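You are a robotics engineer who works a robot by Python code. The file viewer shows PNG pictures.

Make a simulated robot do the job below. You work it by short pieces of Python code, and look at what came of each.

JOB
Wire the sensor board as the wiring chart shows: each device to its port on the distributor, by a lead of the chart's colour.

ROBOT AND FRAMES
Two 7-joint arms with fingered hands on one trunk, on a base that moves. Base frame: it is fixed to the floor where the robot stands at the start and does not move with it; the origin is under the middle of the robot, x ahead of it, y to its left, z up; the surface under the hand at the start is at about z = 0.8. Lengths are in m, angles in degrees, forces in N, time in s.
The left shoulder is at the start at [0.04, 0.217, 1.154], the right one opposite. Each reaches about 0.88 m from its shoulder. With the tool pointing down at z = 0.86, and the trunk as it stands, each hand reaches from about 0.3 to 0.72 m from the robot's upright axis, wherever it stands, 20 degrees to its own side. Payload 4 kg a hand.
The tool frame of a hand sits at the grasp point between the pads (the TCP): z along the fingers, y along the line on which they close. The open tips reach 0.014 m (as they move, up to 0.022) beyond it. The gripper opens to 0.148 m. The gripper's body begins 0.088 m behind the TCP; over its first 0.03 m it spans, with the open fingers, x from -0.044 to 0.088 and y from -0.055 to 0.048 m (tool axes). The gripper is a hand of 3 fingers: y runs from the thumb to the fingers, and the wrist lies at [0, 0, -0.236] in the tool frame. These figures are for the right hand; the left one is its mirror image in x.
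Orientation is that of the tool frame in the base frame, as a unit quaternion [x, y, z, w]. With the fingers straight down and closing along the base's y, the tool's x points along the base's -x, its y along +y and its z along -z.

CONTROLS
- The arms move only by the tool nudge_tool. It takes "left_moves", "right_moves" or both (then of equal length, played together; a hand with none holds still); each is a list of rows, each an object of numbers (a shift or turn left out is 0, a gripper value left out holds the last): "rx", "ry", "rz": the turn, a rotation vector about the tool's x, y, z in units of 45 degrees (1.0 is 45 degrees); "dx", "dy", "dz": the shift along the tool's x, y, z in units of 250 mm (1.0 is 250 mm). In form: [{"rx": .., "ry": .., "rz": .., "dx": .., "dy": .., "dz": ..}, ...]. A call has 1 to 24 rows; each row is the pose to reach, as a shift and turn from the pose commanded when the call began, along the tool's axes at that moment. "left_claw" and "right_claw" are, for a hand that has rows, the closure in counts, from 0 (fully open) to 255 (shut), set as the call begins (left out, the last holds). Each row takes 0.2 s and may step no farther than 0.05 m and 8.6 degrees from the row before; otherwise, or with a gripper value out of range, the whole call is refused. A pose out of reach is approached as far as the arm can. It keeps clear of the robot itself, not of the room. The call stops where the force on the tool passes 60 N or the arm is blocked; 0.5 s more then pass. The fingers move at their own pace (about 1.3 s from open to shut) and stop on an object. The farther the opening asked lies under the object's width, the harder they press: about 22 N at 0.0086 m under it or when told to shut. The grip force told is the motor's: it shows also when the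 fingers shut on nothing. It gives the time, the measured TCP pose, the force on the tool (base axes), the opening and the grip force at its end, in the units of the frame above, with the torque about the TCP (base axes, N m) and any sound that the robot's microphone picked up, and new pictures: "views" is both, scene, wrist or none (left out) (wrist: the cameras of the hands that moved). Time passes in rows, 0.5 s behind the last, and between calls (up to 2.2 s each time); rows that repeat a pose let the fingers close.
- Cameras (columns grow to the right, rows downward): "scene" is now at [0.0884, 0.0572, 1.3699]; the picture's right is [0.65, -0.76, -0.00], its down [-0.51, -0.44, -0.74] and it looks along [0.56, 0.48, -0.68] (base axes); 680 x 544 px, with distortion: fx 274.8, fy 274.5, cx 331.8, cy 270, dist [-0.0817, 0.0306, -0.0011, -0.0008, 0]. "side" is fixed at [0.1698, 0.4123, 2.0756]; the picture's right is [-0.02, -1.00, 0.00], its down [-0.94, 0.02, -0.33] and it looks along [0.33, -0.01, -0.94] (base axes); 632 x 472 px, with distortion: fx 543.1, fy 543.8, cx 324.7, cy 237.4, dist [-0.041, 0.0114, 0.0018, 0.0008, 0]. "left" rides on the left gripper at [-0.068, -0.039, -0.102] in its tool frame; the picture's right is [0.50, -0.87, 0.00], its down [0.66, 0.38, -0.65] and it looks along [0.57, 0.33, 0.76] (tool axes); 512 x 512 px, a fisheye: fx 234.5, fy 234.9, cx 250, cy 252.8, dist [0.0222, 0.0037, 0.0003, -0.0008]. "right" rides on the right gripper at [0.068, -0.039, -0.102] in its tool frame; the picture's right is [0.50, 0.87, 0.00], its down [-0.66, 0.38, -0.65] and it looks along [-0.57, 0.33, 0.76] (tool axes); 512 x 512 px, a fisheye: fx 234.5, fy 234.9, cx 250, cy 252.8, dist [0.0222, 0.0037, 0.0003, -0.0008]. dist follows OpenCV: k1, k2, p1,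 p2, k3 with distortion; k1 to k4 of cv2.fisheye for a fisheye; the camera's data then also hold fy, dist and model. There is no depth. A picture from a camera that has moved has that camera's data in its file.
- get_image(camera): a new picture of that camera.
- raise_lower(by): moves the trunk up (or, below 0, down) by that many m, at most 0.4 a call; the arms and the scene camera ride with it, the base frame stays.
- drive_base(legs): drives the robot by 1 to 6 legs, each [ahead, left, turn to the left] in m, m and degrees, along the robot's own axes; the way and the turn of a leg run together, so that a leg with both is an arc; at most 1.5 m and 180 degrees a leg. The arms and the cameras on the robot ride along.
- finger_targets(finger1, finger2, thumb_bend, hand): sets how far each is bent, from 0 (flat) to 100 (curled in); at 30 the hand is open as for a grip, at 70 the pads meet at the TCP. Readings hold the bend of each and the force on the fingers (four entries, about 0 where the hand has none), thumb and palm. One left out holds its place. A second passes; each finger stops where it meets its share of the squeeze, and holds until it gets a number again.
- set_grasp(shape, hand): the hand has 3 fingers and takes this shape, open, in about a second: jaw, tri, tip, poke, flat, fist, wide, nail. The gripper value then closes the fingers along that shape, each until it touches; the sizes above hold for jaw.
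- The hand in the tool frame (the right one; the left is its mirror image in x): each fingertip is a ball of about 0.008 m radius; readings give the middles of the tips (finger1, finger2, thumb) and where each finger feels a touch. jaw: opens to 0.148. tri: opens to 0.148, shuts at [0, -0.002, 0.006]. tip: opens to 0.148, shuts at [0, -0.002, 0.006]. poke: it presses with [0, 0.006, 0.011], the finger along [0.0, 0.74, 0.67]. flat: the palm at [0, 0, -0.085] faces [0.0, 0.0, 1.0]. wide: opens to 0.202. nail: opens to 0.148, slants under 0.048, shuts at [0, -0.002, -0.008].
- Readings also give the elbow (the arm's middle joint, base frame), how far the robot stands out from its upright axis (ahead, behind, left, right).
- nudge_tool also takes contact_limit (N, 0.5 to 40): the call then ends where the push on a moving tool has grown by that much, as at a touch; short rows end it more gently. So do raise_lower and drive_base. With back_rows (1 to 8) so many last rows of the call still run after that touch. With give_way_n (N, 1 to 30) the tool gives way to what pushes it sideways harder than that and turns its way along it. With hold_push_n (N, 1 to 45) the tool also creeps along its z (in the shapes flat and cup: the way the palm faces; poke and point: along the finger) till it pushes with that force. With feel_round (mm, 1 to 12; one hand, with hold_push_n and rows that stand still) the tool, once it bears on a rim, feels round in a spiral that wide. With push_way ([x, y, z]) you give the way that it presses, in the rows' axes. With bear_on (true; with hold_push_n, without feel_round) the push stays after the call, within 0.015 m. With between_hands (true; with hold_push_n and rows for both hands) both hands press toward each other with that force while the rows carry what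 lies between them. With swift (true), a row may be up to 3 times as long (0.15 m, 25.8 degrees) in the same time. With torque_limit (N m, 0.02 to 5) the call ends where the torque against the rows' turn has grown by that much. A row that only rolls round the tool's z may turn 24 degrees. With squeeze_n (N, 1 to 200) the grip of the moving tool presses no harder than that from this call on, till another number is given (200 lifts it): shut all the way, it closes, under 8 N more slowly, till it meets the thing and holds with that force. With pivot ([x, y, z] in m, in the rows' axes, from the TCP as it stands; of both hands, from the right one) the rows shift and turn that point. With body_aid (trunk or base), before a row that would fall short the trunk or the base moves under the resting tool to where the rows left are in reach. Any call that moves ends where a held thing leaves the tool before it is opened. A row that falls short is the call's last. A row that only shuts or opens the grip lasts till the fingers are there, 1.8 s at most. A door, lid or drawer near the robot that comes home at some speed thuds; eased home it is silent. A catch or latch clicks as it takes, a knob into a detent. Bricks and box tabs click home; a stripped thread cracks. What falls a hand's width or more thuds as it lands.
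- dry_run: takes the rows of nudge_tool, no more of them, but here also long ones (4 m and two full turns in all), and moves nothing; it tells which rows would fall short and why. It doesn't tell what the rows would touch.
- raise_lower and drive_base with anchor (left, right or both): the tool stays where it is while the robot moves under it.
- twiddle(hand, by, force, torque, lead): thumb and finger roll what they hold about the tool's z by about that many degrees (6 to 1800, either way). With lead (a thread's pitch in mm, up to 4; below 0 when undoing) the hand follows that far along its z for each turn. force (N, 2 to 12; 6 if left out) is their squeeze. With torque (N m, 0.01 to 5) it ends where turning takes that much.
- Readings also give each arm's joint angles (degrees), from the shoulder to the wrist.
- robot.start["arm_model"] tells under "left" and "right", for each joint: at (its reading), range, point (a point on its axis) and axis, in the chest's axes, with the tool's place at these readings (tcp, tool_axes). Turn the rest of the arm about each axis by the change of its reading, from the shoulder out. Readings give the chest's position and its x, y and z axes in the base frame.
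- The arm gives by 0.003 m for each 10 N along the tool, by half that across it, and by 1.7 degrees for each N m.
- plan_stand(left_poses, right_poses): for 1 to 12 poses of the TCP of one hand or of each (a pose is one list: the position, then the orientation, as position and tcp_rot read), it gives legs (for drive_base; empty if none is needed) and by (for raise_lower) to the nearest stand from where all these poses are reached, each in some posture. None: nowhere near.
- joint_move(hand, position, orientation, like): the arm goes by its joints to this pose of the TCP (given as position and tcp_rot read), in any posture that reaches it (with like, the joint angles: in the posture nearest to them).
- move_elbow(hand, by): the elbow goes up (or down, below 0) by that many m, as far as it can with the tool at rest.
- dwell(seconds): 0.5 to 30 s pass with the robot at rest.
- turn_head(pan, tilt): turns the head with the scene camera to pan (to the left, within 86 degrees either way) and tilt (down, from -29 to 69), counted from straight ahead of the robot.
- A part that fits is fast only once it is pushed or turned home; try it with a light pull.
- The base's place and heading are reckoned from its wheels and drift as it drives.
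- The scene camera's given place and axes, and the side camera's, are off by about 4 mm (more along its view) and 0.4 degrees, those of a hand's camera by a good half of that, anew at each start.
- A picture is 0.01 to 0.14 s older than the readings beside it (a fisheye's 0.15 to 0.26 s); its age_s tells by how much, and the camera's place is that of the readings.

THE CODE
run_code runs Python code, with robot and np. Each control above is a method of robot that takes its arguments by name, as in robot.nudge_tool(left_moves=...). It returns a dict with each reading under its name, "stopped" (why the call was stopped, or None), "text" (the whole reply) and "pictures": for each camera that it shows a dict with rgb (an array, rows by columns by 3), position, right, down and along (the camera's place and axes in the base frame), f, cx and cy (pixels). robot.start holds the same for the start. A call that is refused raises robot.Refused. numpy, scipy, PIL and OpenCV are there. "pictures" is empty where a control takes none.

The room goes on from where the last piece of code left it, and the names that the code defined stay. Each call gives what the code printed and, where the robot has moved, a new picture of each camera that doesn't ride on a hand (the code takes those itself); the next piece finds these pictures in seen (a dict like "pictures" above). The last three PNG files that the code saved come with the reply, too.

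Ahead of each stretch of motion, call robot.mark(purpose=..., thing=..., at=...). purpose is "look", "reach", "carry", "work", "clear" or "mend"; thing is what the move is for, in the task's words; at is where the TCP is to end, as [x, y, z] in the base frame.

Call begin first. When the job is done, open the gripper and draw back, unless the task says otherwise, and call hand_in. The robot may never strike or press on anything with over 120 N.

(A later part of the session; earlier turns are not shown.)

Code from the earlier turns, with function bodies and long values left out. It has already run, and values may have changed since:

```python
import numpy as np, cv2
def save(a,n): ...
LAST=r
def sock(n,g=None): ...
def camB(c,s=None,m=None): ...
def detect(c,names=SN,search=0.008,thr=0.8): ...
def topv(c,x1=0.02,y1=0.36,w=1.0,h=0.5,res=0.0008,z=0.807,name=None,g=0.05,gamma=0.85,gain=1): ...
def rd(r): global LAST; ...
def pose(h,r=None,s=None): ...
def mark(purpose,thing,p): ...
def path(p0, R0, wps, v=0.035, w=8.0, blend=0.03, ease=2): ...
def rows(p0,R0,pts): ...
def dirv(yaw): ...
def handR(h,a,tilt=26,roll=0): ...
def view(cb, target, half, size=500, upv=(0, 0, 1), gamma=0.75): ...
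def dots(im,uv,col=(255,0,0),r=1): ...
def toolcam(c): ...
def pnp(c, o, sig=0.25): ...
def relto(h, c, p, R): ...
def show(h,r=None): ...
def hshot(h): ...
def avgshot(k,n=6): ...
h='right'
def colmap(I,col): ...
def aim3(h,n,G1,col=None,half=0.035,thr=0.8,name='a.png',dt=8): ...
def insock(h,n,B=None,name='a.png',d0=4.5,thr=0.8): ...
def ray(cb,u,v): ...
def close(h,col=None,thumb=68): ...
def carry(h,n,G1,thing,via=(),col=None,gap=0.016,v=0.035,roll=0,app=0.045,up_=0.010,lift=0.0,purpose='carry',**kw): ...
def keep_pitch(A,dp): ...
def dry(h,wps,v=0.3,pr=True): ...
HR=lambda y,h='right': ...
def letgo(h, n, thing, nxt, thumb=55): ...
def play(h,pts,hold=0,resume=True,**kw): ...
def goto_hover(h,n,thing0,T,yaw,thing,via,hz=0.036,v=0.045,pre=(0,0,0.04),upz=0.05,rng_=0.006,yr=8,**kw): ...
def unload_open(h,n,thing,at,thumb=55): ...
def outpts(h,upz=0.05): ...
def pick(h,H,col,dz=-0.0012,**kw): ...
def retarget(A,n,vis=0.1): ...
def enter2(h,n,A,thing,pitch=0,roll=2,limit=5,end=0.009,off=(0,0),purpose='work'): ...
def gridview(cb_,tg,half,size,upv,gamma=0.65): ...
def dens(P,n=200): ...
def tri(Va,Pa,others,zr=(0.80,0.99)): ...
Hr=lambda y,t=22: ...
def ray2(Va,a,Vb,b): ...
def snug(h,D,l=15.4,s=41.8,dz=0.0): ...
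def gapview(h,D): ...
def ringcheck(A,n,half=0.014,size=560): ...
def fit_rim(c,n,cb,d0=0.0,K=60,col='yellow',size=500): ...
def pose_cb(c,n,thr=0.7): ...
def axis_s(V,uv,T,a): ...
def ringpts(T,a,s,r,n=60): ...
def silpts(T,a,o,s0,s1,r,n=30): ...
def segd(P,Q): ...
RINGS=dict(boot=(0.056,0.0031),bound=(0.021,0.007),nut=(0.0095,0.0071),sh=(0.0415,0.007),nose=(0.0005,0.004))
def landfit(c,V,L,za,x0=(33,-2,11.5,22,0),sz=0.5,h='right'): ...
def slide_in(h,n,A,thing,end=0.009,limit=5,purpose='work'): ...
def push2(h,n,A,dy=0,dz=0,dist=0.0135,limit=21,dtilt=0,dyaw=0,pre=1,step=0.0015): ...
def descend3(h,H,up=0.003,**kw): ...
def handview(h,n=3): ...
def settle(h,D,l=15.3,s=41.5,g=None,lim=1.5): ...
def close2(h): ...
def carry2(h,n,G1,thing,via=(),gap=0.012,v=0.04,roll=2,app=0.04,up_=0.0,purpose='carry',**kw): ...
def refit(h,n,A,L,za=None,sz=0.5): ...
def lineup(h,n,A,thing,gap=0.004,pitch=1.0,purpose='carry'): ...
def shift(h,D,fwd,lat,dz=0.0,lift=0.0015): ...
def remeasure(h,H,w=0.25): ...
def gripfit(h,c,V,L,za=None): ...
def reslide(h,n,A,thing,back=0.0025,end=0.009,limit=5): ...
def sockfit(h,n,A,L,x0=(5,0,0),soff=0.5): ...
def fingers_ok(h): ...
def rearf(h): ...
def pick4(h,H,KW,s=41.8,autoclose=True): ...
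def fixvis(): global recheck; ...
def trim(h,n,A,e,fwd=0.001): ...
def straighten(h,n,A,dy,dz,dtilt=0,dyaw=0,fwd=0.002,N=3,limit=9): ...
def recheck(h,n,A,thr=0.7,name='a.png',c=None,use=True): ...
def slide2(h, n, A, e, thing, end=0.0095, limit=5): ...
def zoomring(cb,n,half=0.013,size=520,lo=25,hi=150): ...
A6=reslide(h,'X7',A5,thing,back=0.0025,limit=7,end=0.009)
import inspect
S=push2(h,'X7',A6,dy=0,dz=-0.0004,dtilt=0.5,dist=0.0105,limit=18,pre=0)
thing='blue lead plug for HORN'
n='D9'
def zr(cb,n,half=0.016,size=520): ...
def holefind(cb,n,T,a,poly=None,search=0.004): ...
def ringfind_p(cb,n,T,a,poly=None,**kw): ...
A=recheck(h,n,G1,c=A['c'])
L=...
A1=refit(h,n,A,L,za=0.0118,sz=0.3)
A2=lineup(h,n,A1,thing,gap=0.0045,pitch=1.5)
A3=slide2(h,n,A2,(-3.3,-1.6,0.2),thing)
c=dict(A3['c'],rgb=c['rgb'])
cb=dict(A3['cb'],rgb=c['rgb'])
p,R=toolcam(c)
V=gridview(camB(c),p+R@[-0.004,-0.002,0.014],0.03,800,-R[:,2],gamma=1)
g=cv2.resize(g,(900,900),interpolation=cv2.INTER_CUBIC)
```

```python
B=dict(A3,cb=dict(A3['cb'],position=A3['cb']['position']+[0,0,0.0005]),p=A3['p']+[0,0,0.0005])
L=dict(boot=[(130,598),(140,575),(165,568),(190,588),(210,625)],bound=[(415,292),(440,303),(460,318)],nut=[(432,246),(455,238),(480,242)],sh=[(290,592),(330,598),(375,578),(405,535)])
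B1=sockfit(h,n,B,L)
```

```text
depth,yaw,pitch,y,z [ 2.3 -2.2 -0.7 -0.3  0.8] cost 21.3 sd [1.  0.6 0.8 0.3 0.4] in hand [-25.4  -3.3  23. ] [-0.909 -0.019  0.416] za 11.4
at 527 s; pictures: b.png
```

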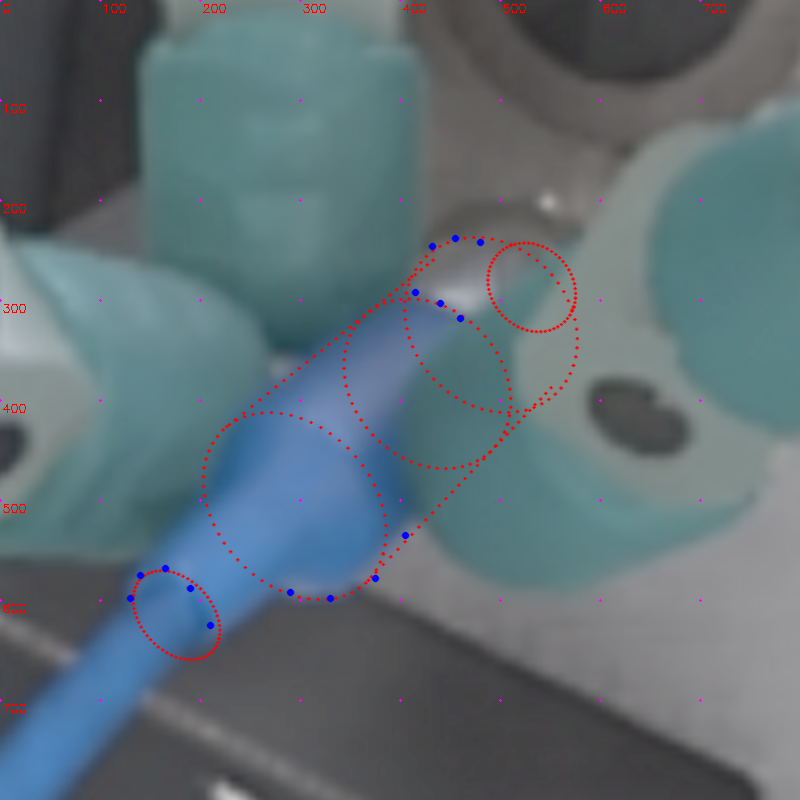

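```python
p0,R0=pose(h)
pts=[(p0+[-0.0008,-0.0004,-0.0008],R0),(p0+[-0.0005,-0.0008,-0.0015],R0)]+[(p0+[d,-0.0008,-0.0015],R0) for d in np.arange(0.0007,0.0056,0.0012)]
rd(robot.nudge_tool(right_moves=rows(p0,R0,pts),contact_limit=6)); show(h); print(LAST[h+'_fingertips'])
A4=recheck(h,n,A3,use=False)
```

```text
t 528.7 stop: stopped in row 7 (right hand): the force on the tool changed by as much as  p [-0.0294 -0.2614  0.9817] F [-2.6 -0.9  0.6] q [86, 44, -68, 59, -140, 98, 73] | grip 21.6 [67.0, 68.0, 68.0] [11.0, 10.8, 0.1, 0.0, 21.2, 0.1] []
[[0.0086, 0.0111, 0.0077], [-0.0058, 0.0091, 0.0062], [-0.0002, -0.0126, 0.0057]]
[] rms 0.00 tcp [-0.0291 -0.2618  0.9818] | ring (array([0. , 3.9, 2.4]), np.float64(0.2), np.float64(0.21))
  ring not used
tip-socket [ 5.6 -0.9  1. ] yaw -0.1 pitch 1.4 read [-0.0294 -0.2614  0.9817] [[0.0082, 0.006, 0.0084], [-0.0059, 0.0046, 0.0145], [0.0004, -0.0075, 0.0084]]
at 529 s; pictures: scene, side, a.png
```

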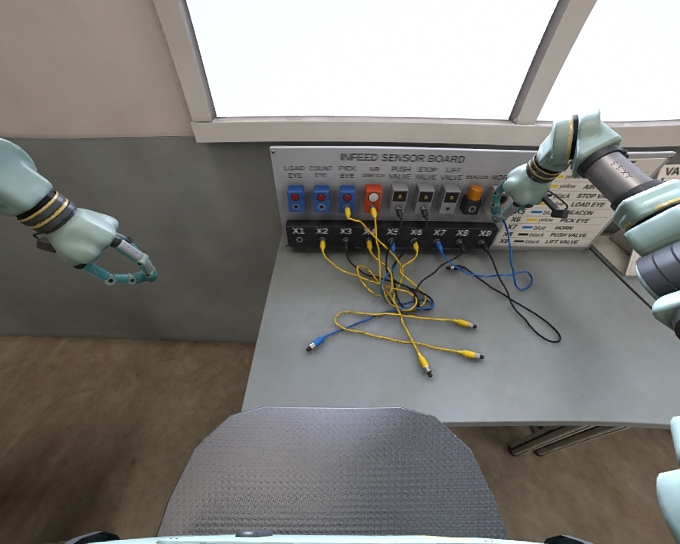

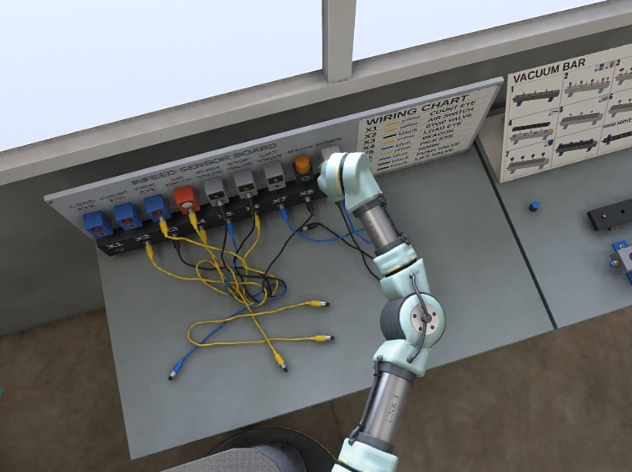

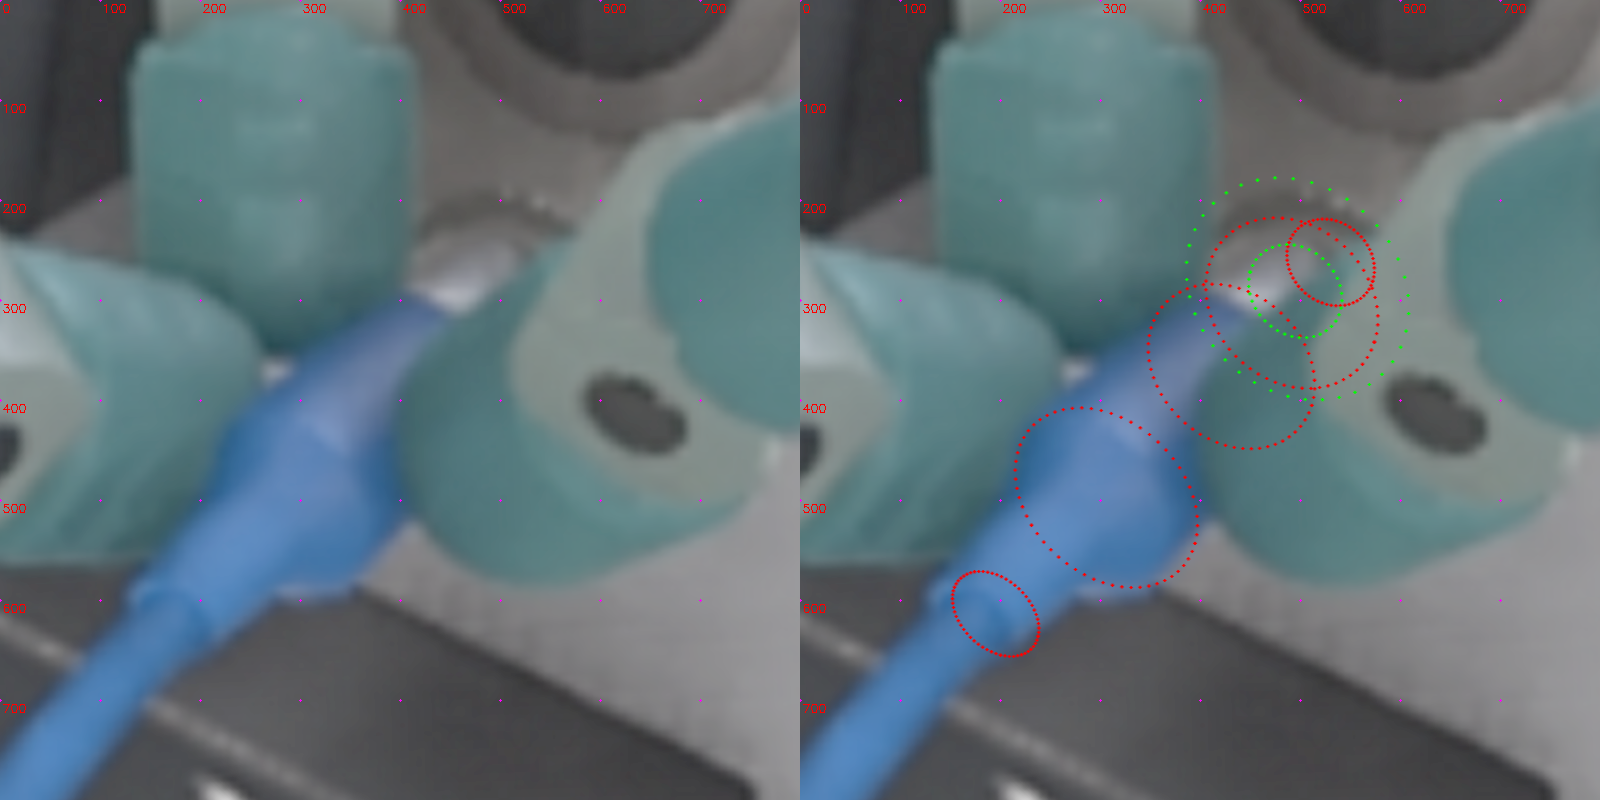

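```python
c=dict(A4['c'],rgb=avgshot(h,12)['rgb']); A4['c']=c; A4['cb']=dict(A4['cb'],rgb=c['rgb'])
for nm,Z in [('A',A),('A2',A2),('A3',A3),('A4',A4)]:
    cb0,d,rms=pnp(Z['c'],{}); o=detect(Z['c'],search=0.006,thr=0.6); print(nm,cb0['position'],{k:(np.round(f['d']*1000,1),round(f['sc'],2)) for k,f in o.items() if k in('D8','D7','D9')})
def enh(cb,n,half=0.014,size=700,lo=35,hi=120):
    im,pp=view(cb,sock(n),half,size,gamma=1); g=np.clip((im.astype(float).mean(2)-lo)/(hi-lo),0,1)**0.8*255; im=np.repeat(g[...,None],3,2).astype(np.uint8); im2=im.copy(); an=np.linspace(0,6.28,60)
    for r_ in (0.0094,0.0064): dots(im2,pp(sock(n)+r_*np.c_[0*an,np.cos(an),np.sin(an)]),(0,255,0))
    for dep,col in [(0.001,(255,0,0)),(0.0055,(255,255,0))]:
        for k in ('nut','bound'): dots(im2,pp(ringpts(sock(n)+[dep,0,0],np.array([1.,0,0]),*RINGS[k])),col)
    return np.vstack([im,im2])
save(np.hstack([enh(A2['cb'],n),enh(A4['cb'],n)]),'a.png')
```

```text
A [-0.1523 -0.2986  1.0486] {'D8': (array([ 0. , -2.4,  0.1]), 0.94)}
A2 [-0.1415 -0.2989  1.0486] {'D8': (array([ 0. , -1. ,  2.1]), 0.94)}
A3 [-0.1347 -0.2964  1.0486] {'D8': (array([0. , 0.2, 0.3]), 0.66)}
A4 [-0.1326 -0.2991  1.0489] {'D8': (array([ 0. , -1.1,  0.7]), 0.69)}
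at 529 s; pictures: a.png
```

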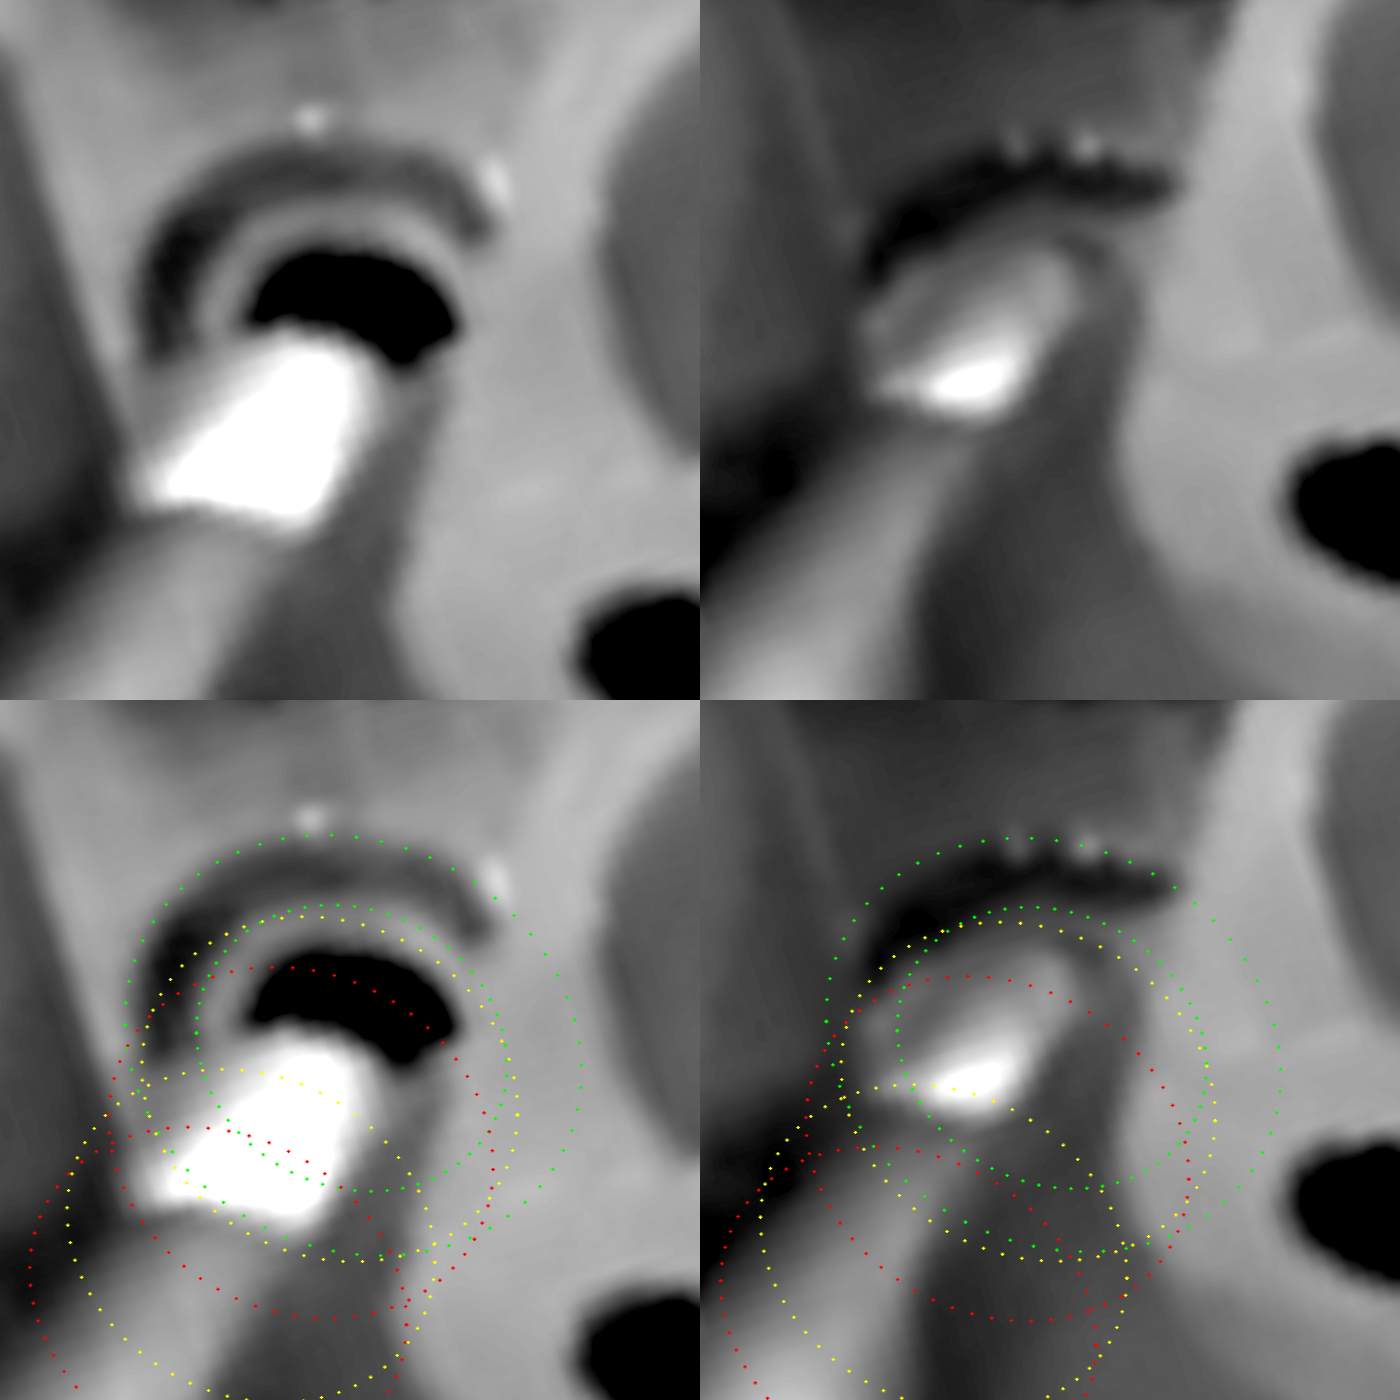

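```python
save(np.hstack([enh(A6['cb'],'X7',lo=15,hi=110),enh(S['cb'],'X7',lo=15,hi=110)]),'a.png')
print(A6['p'],S['p'],A6['Tt'],A4['Tt'])
```

```text
[-0.0299 -0.1299  0.8719] [-0.0234 -0.1278  0.872 ] [-0.0297 -0.002   0.0235] [-0.0278 -0.0021  0.0229]
at 529 s; pictures: a.png
```

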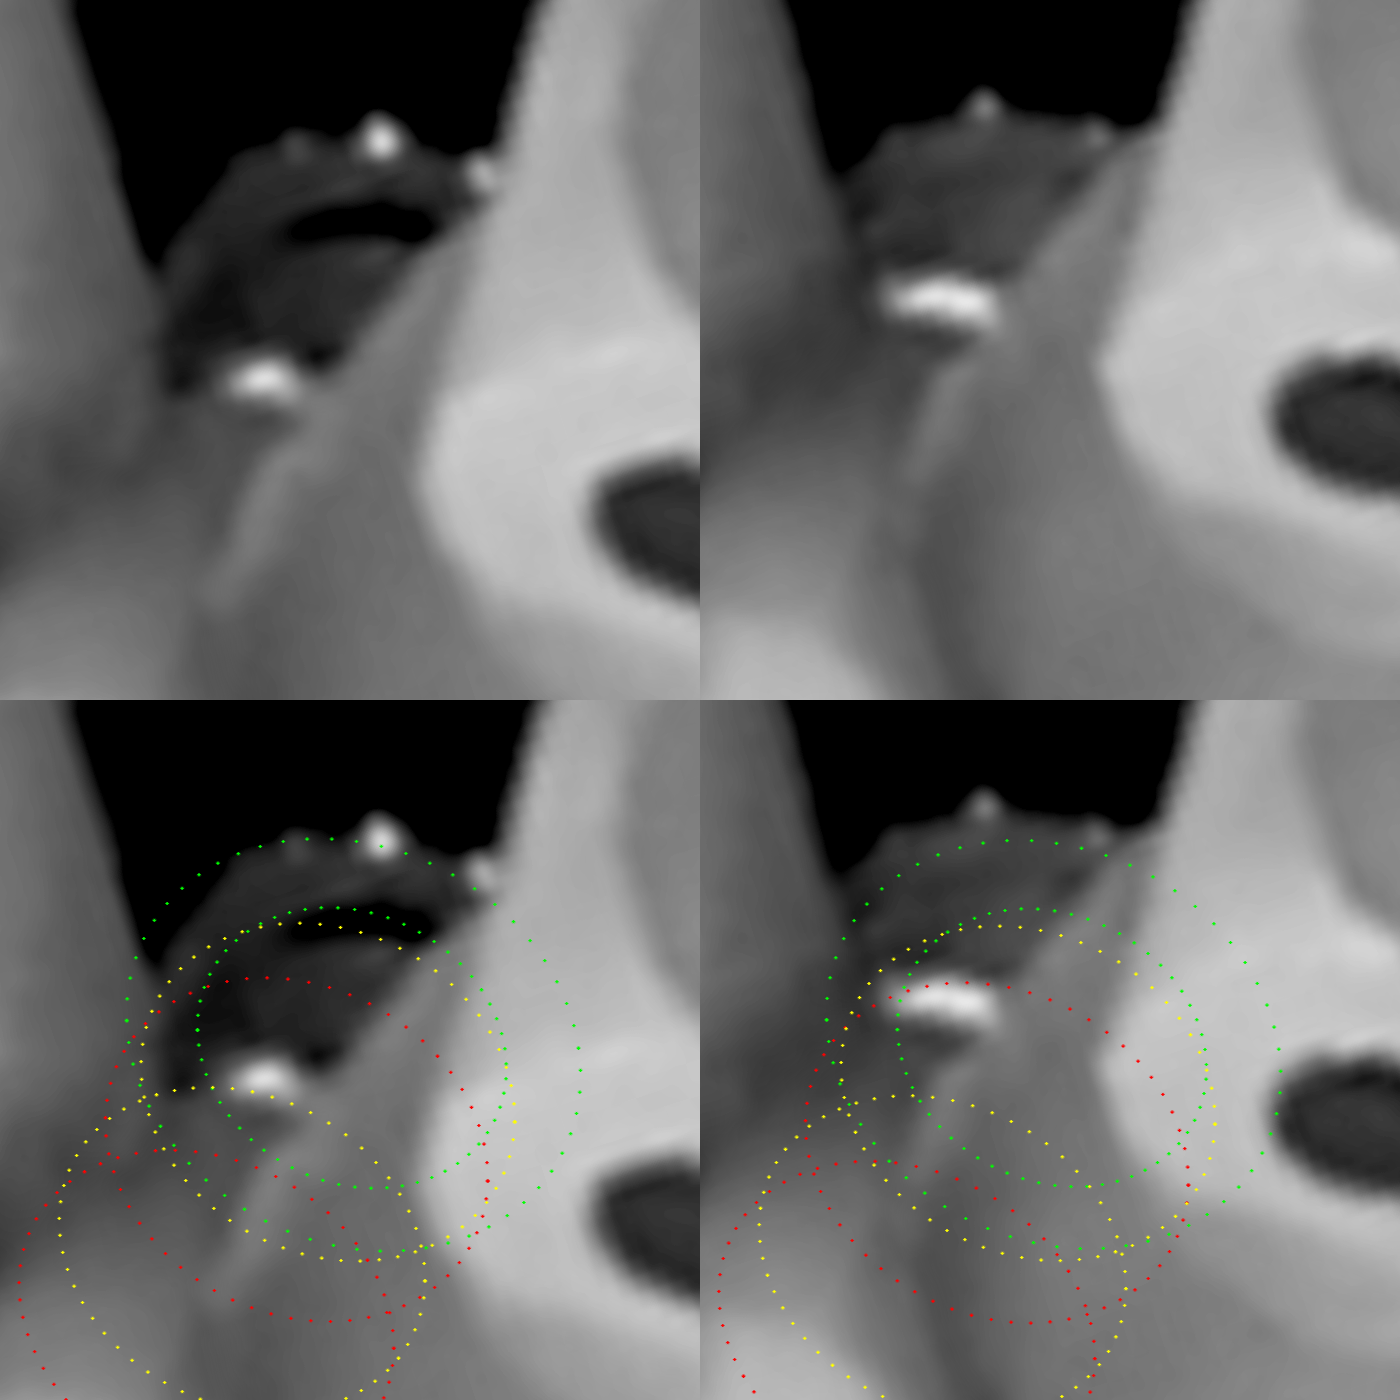

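```python
mark('work',thing,pose(h)[0]+[0.005,0,0])
S=push2(h,n,A4,dy=-0.0003,dz=-0.0002,dtilt=0.5,dist=0.0105,limit=18,pre=0); print(S['snap'])
```

```text
t 530.8 stop: - p [-0.0228 -0.2593  0.9817] F [-16.2   1.8   3.1] q [86, 42, -68, 55, -140, 97, 72] | grip 19.0 [67.0, 71.0, 67.0] [9.4, 13.5, 0.1, 0.0, 14.9, 0.0] ['heard: snap']
None [[0.011, 0.0064, 0.009], [-0.0031, 0.0056, 0.004], [0.0002, -0.0165, 0.0081]]
[] rms 0.00 tcp [-0.0229 -0.2602  0.9822] | ring None
  ring not used
tip-socket [11.8  0.6  1.7] yaw -0.2 pitch 1.7 read [-0.0228 -0.2593  0.9817] [[0.0103, 0.0005, 0.0076], [-0.0301, 0.0137, -0.0141], [0.0009, -0.0128, 0.0098]]
['heard: snap']
at 531 s; pictures: scene, side, a.png
```

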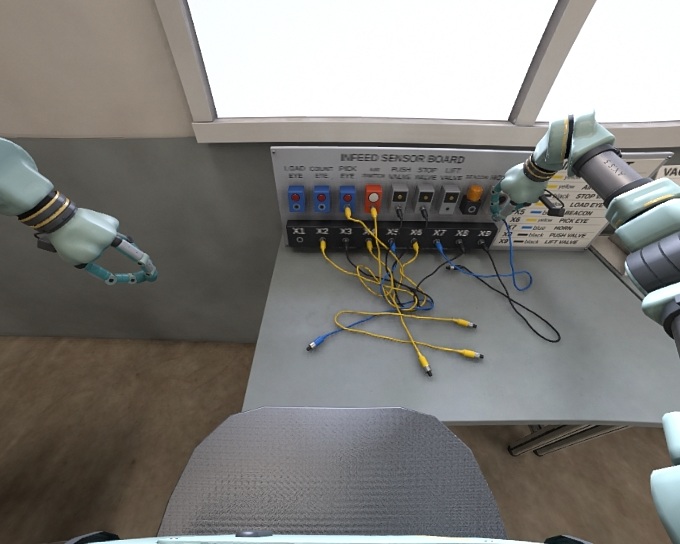

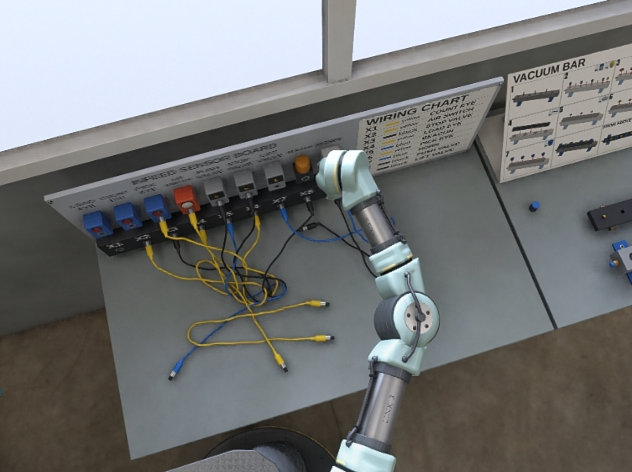

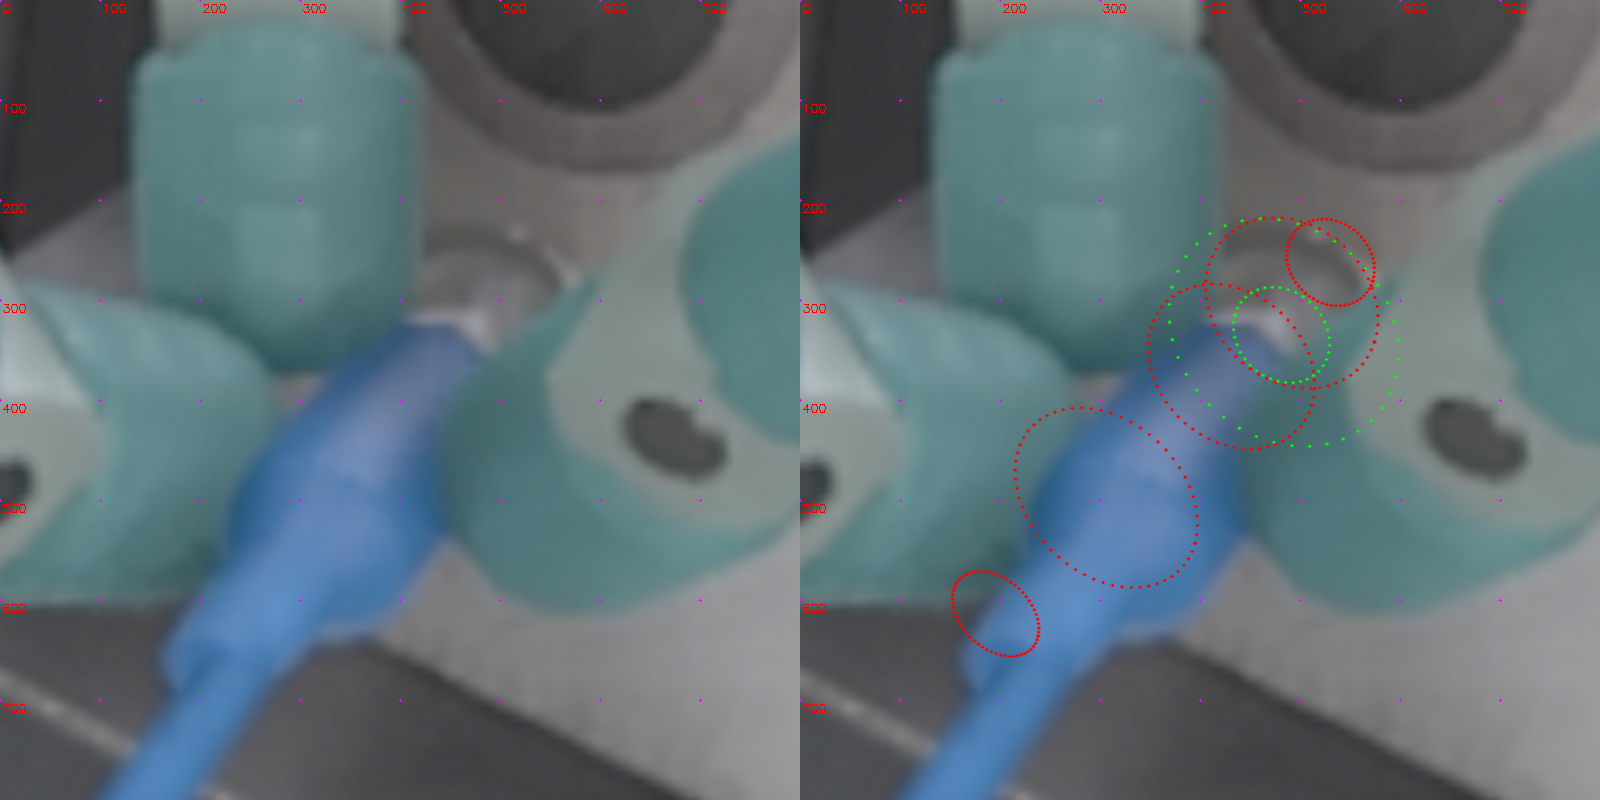

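```python
cs=avgshot('scene',10); ch=avgshot(h,4)
i1=topv(cs,0.02,-0.08,0.42,0.48,0.0006,g=0.05,z=0.803); i2=topv(ch,0.02,-0.08,0.42,0.48,0.0006,g=0.05,z=0.803)
save(np.hstack([i1,i2]),'a.png')
```

```text
at 531 s; pictures: a.png
```

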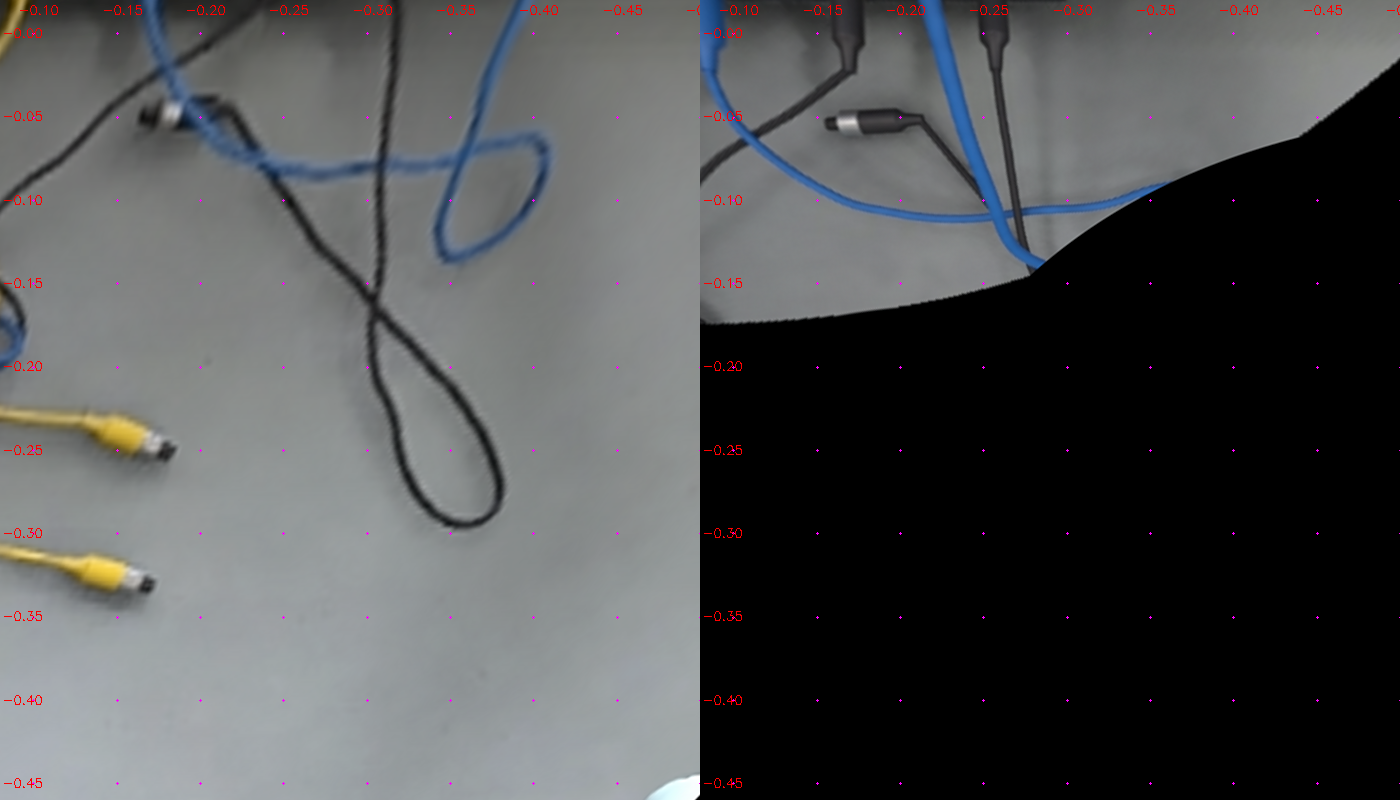

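```python
cd=avgshot('side',8)
Va=gridview(camB(A['c']) if 0 else A['cb'],np.array([-0.11,-0.32,0.83]),0.13,700,np.array([1.,0,0])); Vs=gridview(camB(cs),np.array([-0.13,-0.32,0.85]),0.16,700,np.array([0,0,1.]))
save(np.hstack([Va[0],Vs[0]]),'a.png')
for r in (20,-20):
    R=handR(h,dirv(135),0,r); print(r,np.round(R,2))
```

```text
Traceback (most recent call last):
  File "code290", line 5, in <module>
    R=handR(h,dirv(135),0,r); print(r,np.round(R,2))
ValueError: At least one array has zero dimension
at 531 s; pictures: a.png
```

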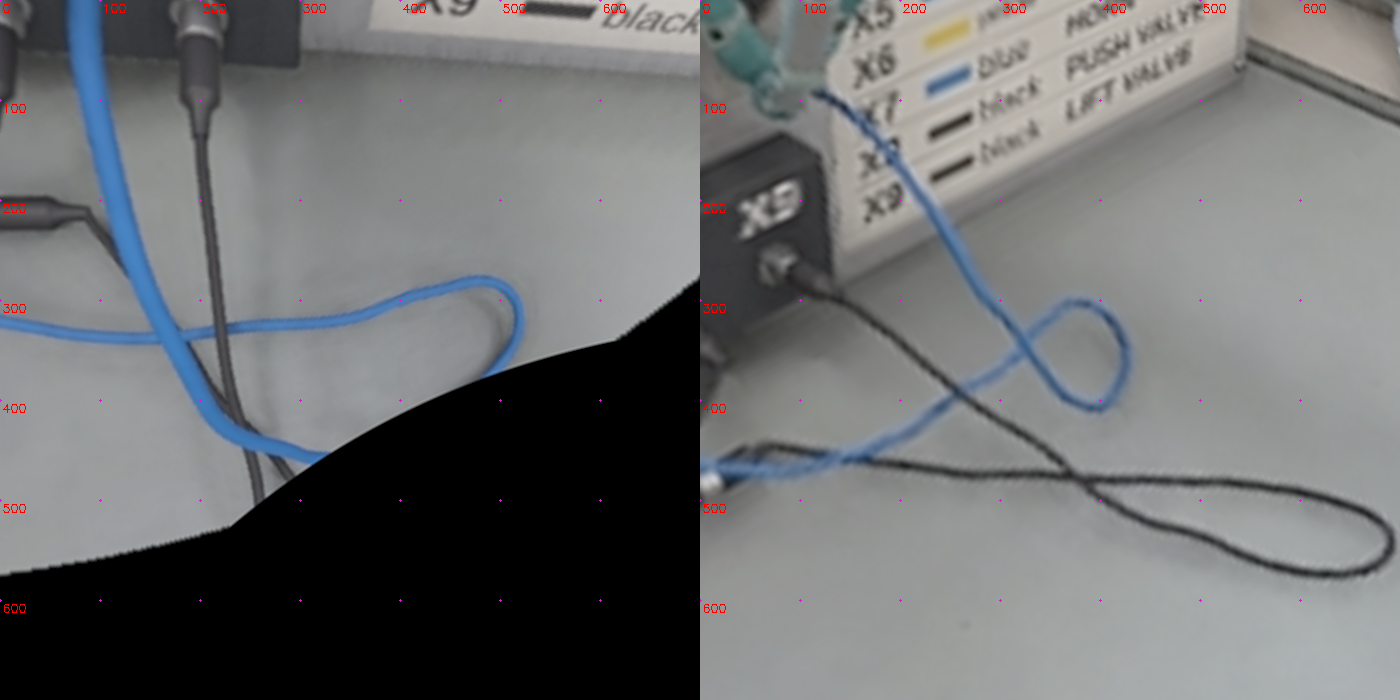

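```python
import dis,types
def gl(code):
    s={i.argval for i in dis.get_instructions(code) if i.opname=='LOAD_GLOBAL'}
    for k in code.co_consts:
        if isinstance(k,types.CodeType): s|=gl(k)
    return s
use={}
for k_,f_ in list(globals().items()):
    if isinstance(f_,types.FunctionType) and f_.__globals__ is globals():
        for g_ in gl(f_.__code__):
            v_=globals().get(g_)
            if g_ in globals() and not callable(v_) and not isinstance(v_,types.ModuleType): use.setdefault(g_,[]).append(k_)
for g_,fs in use.items(): print(g_,type(globals()[g_]).__name__,np.shape(globals()[g_]) if isinstance(globals()[g_],np.ndarray) else '',fs[:8])
```

```text
STAND list  ['shot', 'pose', 'show', 'camB', 'adjust', 'chest', 'W', 'Wq']
robot Robot  ['shot', 'mark', 'move', 'drive', 'descend', 'close', 'settle', 'shift']
N int  ['toB', 'fromB', 'top']
O ndarray (3,) ['toB', 'fromB']
Lf ndarray (3,) ['toB', 'fromB', 'top']
Z dict  ['fromB', 'handR', 'fit_lying', 'tipsrel', 'capres', 'circ']
LAST dict  ['pose', 'show', 'chest', 'simik', 'base', 'look', 'aim', 'hshot']
rng Generator  ['best']
ARM dict  ['best', 'simik']
G dict  ['sock', 'adjust']
MOUNT dict  ['camB', 'adjust', 'whiten', 'pnp']
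ROUT float  ['ringfind', 'ringfind_m', 'ringfind_p0']
RIN float  ['ringfind', 'ringfind_m', 'ringfind_p0']
OBS list  ['addobs', 'adjust']
LM ndarray (7,) ['adjust']
GD float  ['grasp_pose']
ZC dict  ['grasp_pose']
USED set  ['look', 'aim', 'seeplug', 'fit_sock', 'release', 'insock', 'unload_open', 'aim2']
PROF dict  ['plug_edges']
RP float  ['fit_lying', 'seeplug', 'remeasure']
ZT float  ['fit_lying', 'seeplug', 'remeasure']
F list  ['ob']
V tuple  ['ob']
GR dict  ['ob']
keys list  ['ob']
S0 dict  ['capres']
LM0 ndarray (7,) ['capres']
CAP list  ['capres']
TIPS ndarray (3, 3) ['tipsn']
STD dict  ['heldfit']
tf ndarray (3,) ['fpose']
dcorr ndarray (3,) ['fpose']
h str  ['fpose', 'Hr']
VV list  ['ycost']
RINGS dict  ['landfit', 'recheck', 'sockfit', '_re', 'enh']
THUMB list  ['recheck', '_re']
an ndarray (50,) ['zoomring']
at 531 s; pictures: none, as the robot has not moved
```

```python
Z=np.array([0,0,1.])
print(np.round(handR(h,dirv(0),24),3))
for r_ in (20,-20): print(r_,np.round(handR(h,dirv(135),0,r_),2).tolist())
print('blue'); Pb=tri(Vs,[(170,125),(230,215),(280,295),(330,360),(365,400),(420,385),(425,335),(385,303),(300,370),(200,440)],[(Va,[(85,0),(95,130),(130,260),(175,340),(205,405),(250,438),(330,458),(420,440),(490,372),(518,330),(500,287),(460,280),(350,315),(250,327),(150,338),(0,322)])])
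print('black'); Pk=tri(Vs,[(140,305),(200,348),(260,392),(330,440),(380,478)],[(Va,[(200,130),(212,260),(225,380),(245,440),(260,505),(280,600)])])
```

```text
[[-0.914  0.     0.407]
 [ 0.     1.     0.   ]
 [-0.407  0.    -0.914]]
20 [[0.71, -0.66, 0.24], [-0.71, -0.66, 0.24], [0.0, -0.34, -0.94]]
-20 [[0.71, -0.66, -0.24], [-0.71, -0.66, -0.24], [-0.0, 0.34, -0.94]]
blue
[-0.0787 -0.2649  0.9689] [45.8]
[-0.1126 -0.2668  0.9389] [1.8]
[-0.133  -0.2753  0.9041] [0.5]
[-0.1456 -0.2924  0.8672] [1.4]
[-0.1493 -0.3105  0.837 ] [0.7]
[-0.1349 -0.3624  0.8094] [7.5]
[-0.1263 -0.3743  0.8287] [19.1]
[-0.1475 -0.3245  0.8829] [2.1]
[-0.0929 -0.3228  0.8169] [0.4]
[-0.1057 -0.2489  0.8236] [1.2]
black
[-0.0454 -0.2665  0.8591] [0.7]
[-0.0824 -0.2708  0.8516] [0.1]
[-0.1178 -0.2752  0.8434] [0.5]
[-0.1526 -0.2853  0.8301] [1.1]
[-0.1783 -0.2911  0.82  ] [0.6]
at 531 s; pictures: none, as the robot has not moved
```

```python
FM=np.array([0,0.004,0.006])
def gpose(P,yaw,roll=10):
    R=handR(h,dirv(yaw),0,roll); return np.array(P,float)-R@FM,R
ph,Rh=gpose((-0.192,-0.333,0.845),-45)
print(np.round(Rh,2), 'thumb z',(ph+Rh@[0,-0.036,0.0068])[2])
wps=[(np.array([-0.16,-0.28,1.02]),HR(-12)),(np.array([-0.225,-0.345,0.93]),handR(h,dirv(-38),4,8)),(ph,Rh)]
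dry(h,wps+[gpose((-0.185,-0.327,0.81),-45),gpose((-0.385,-0.42,0.81),-60),gpose((-0.42,-0.25,0.81),-72)])
```

```text
[[-0.71  0.7  -0.12]
 [ 0.71  0.7  -0.12]
 [-0.   -0.17 -0.98]] thumb z 0.8511580809042674
8 every row is in reach
at 531 s; pictures: scene, side
```

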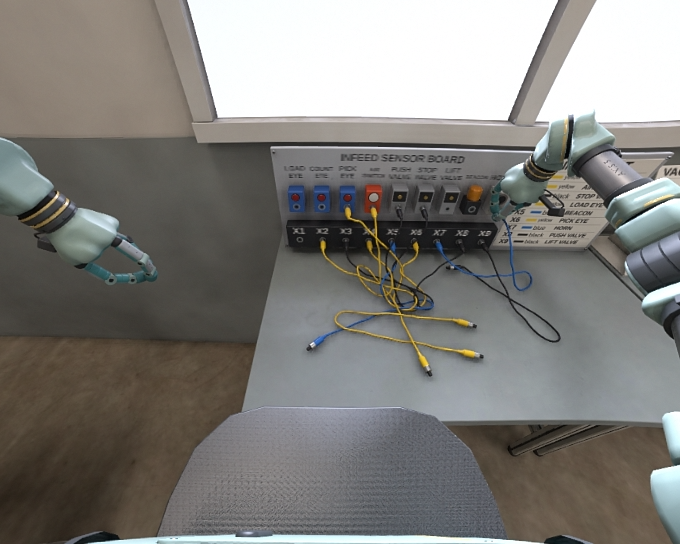

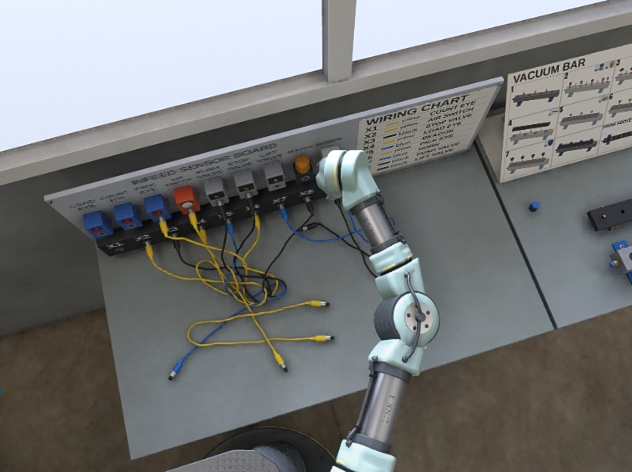

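```python
unload_open(h,'D9',thing,pose(h)[0]+[-0.04,0,0.04]); thing='black lead plug for LIFT VALVE'
pts=outpts(h,0.04); pts+=path(*pts[-1],wps,v=0.045,blend=0.04,ease=2)
mark('reach',thing,gpose((-0.185,-0.327,0.81),-45)[0]); play(h,pts,hold=1,resume='empty'); print(fingers_ok(h),LAST[h+'_fingertips'])
c=hshot(h); c=dict(c,rgb=avgshot(h,3)['rgb']); print(toolcam(c)[0],pose(h)[0])
save(topv(c,-0.10,-0.24,0.2,0.2,0.00025,g=0.02,z=0.8025),'a.png')
```

```text
t 531.6 stop: - p [-0.0235 -0.2566  0.9833] F [-0.8 -2.8  2.8] q [86, 43, -68, 59, -140, 97, 74] | grip 17.9 [68.0, 70.0, 67.0] [9.6, 7.6, 0.1, 0.1, 18.8, 0.0] []
t 533.1 stop: - p [-0.0244 -0.2564  0.9797] F [-0.8  1.1  1. ] q [86, 43, -68, 59, -140, 97, 74] | grip 1.0 [69.0, 69.0, 54.0] [1.2, 0.3, 0.1, 0.1, 0.0, 0.0] []
t 536.6 stop: - p [-0.1956 -0.3382  0.8504] F [ 0.4 -0.1 -0.1] q [76, 54, -76, 66, -145, 120, 105] | grip 0.0 [70.0, 70.0, 55.0] [0.1, 0.0, 0.0, 0.1, 0.0, 0.0] []
True [[0.0065, 0.0039, 0.0059], [-0.0074, 0.0043, 0.006], [0.0009, -0.0363, 0.0066]]
[-0.1956 -0.3384  0.8515] [-0.1956 -0.3382  0.8504]
at 537 s; pictures: scene, side, a.png
```

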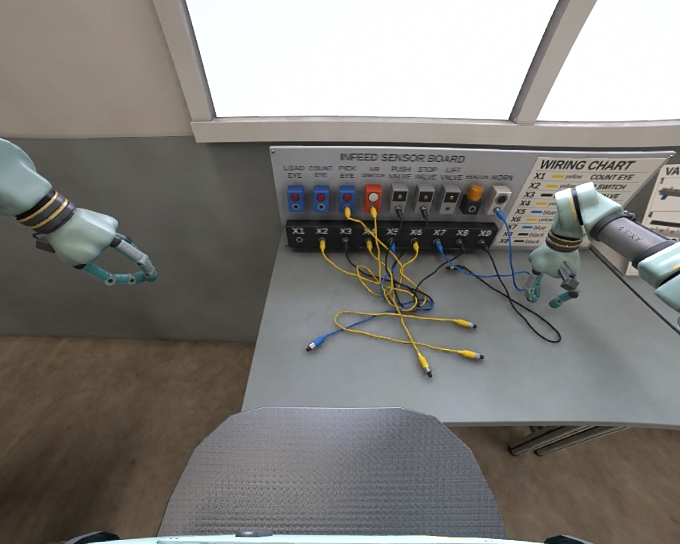

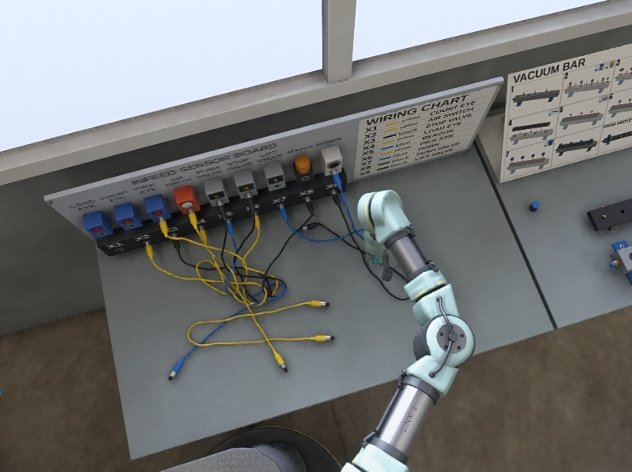

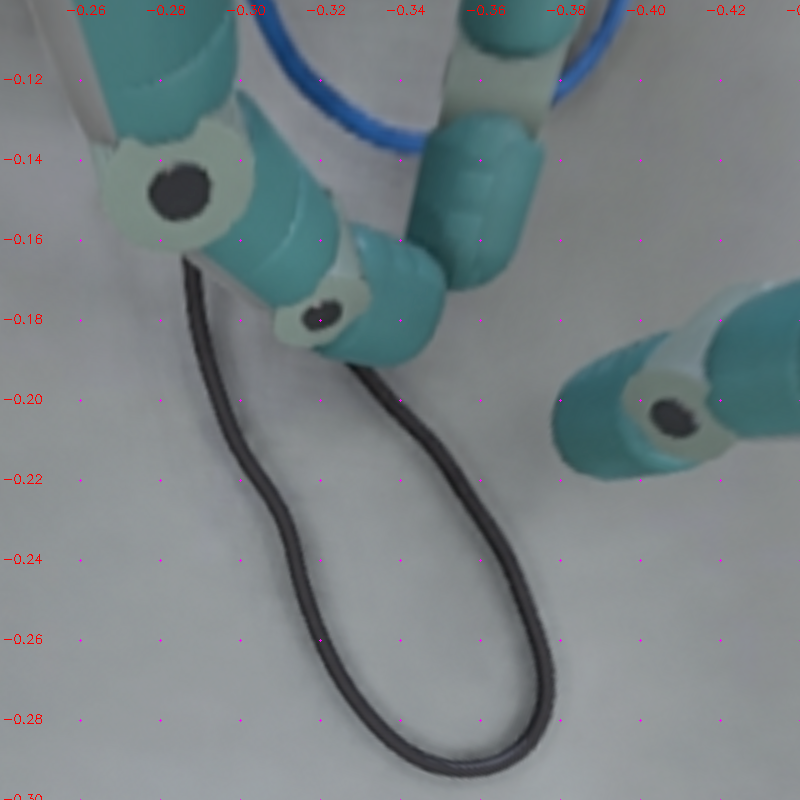

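```python
P=np.array([-0.186,-0.323,0.81]); pg,Rg=gpose(P,-45); pg,Rg=relto(h,c,pg,Rg); p0,R0=pose(h)
pts=[(pg+(p0-pg)*[0.5,0.5,0]+[0,0,0.025],Rg),(pg+[0,0,0.014],Rg),(pg+[0,0,0.008],Rg),(pg+[0,0,0.005],Rg)]
rd(robot.nudge_tool(right_moves=rows(p0,R0,pts))); show(h)
c=hshot(h); p,R=toolcam(c); print(p+R@FM)
im=topv(c,-0.14,-0.28,0.1,0.1,0.00016,g=0.01,z=0.8025); q=p+R@FM; cv2.circle(im,(int((-0.28-q[1])/0.00016),int((-0.14-q[0])/0.00016)),5,(255,0,0),-1); save(im,'a.png')
```

```text
t 537.7 stop: - p [-0.1882 -0.3231  0.8229] F [ 0.6  0.2 -0.1] q [72, 52, -74, 64, -145, 117, 108] | grip 0.0 [70.0, 70.0, 55.0] [0.1, 0.0, 0.0, 0.0, 0.0, 0.1] []
[-0.1859 -0.3212  0.8147]
at 538 s; pictures: scene, side, a.png
```

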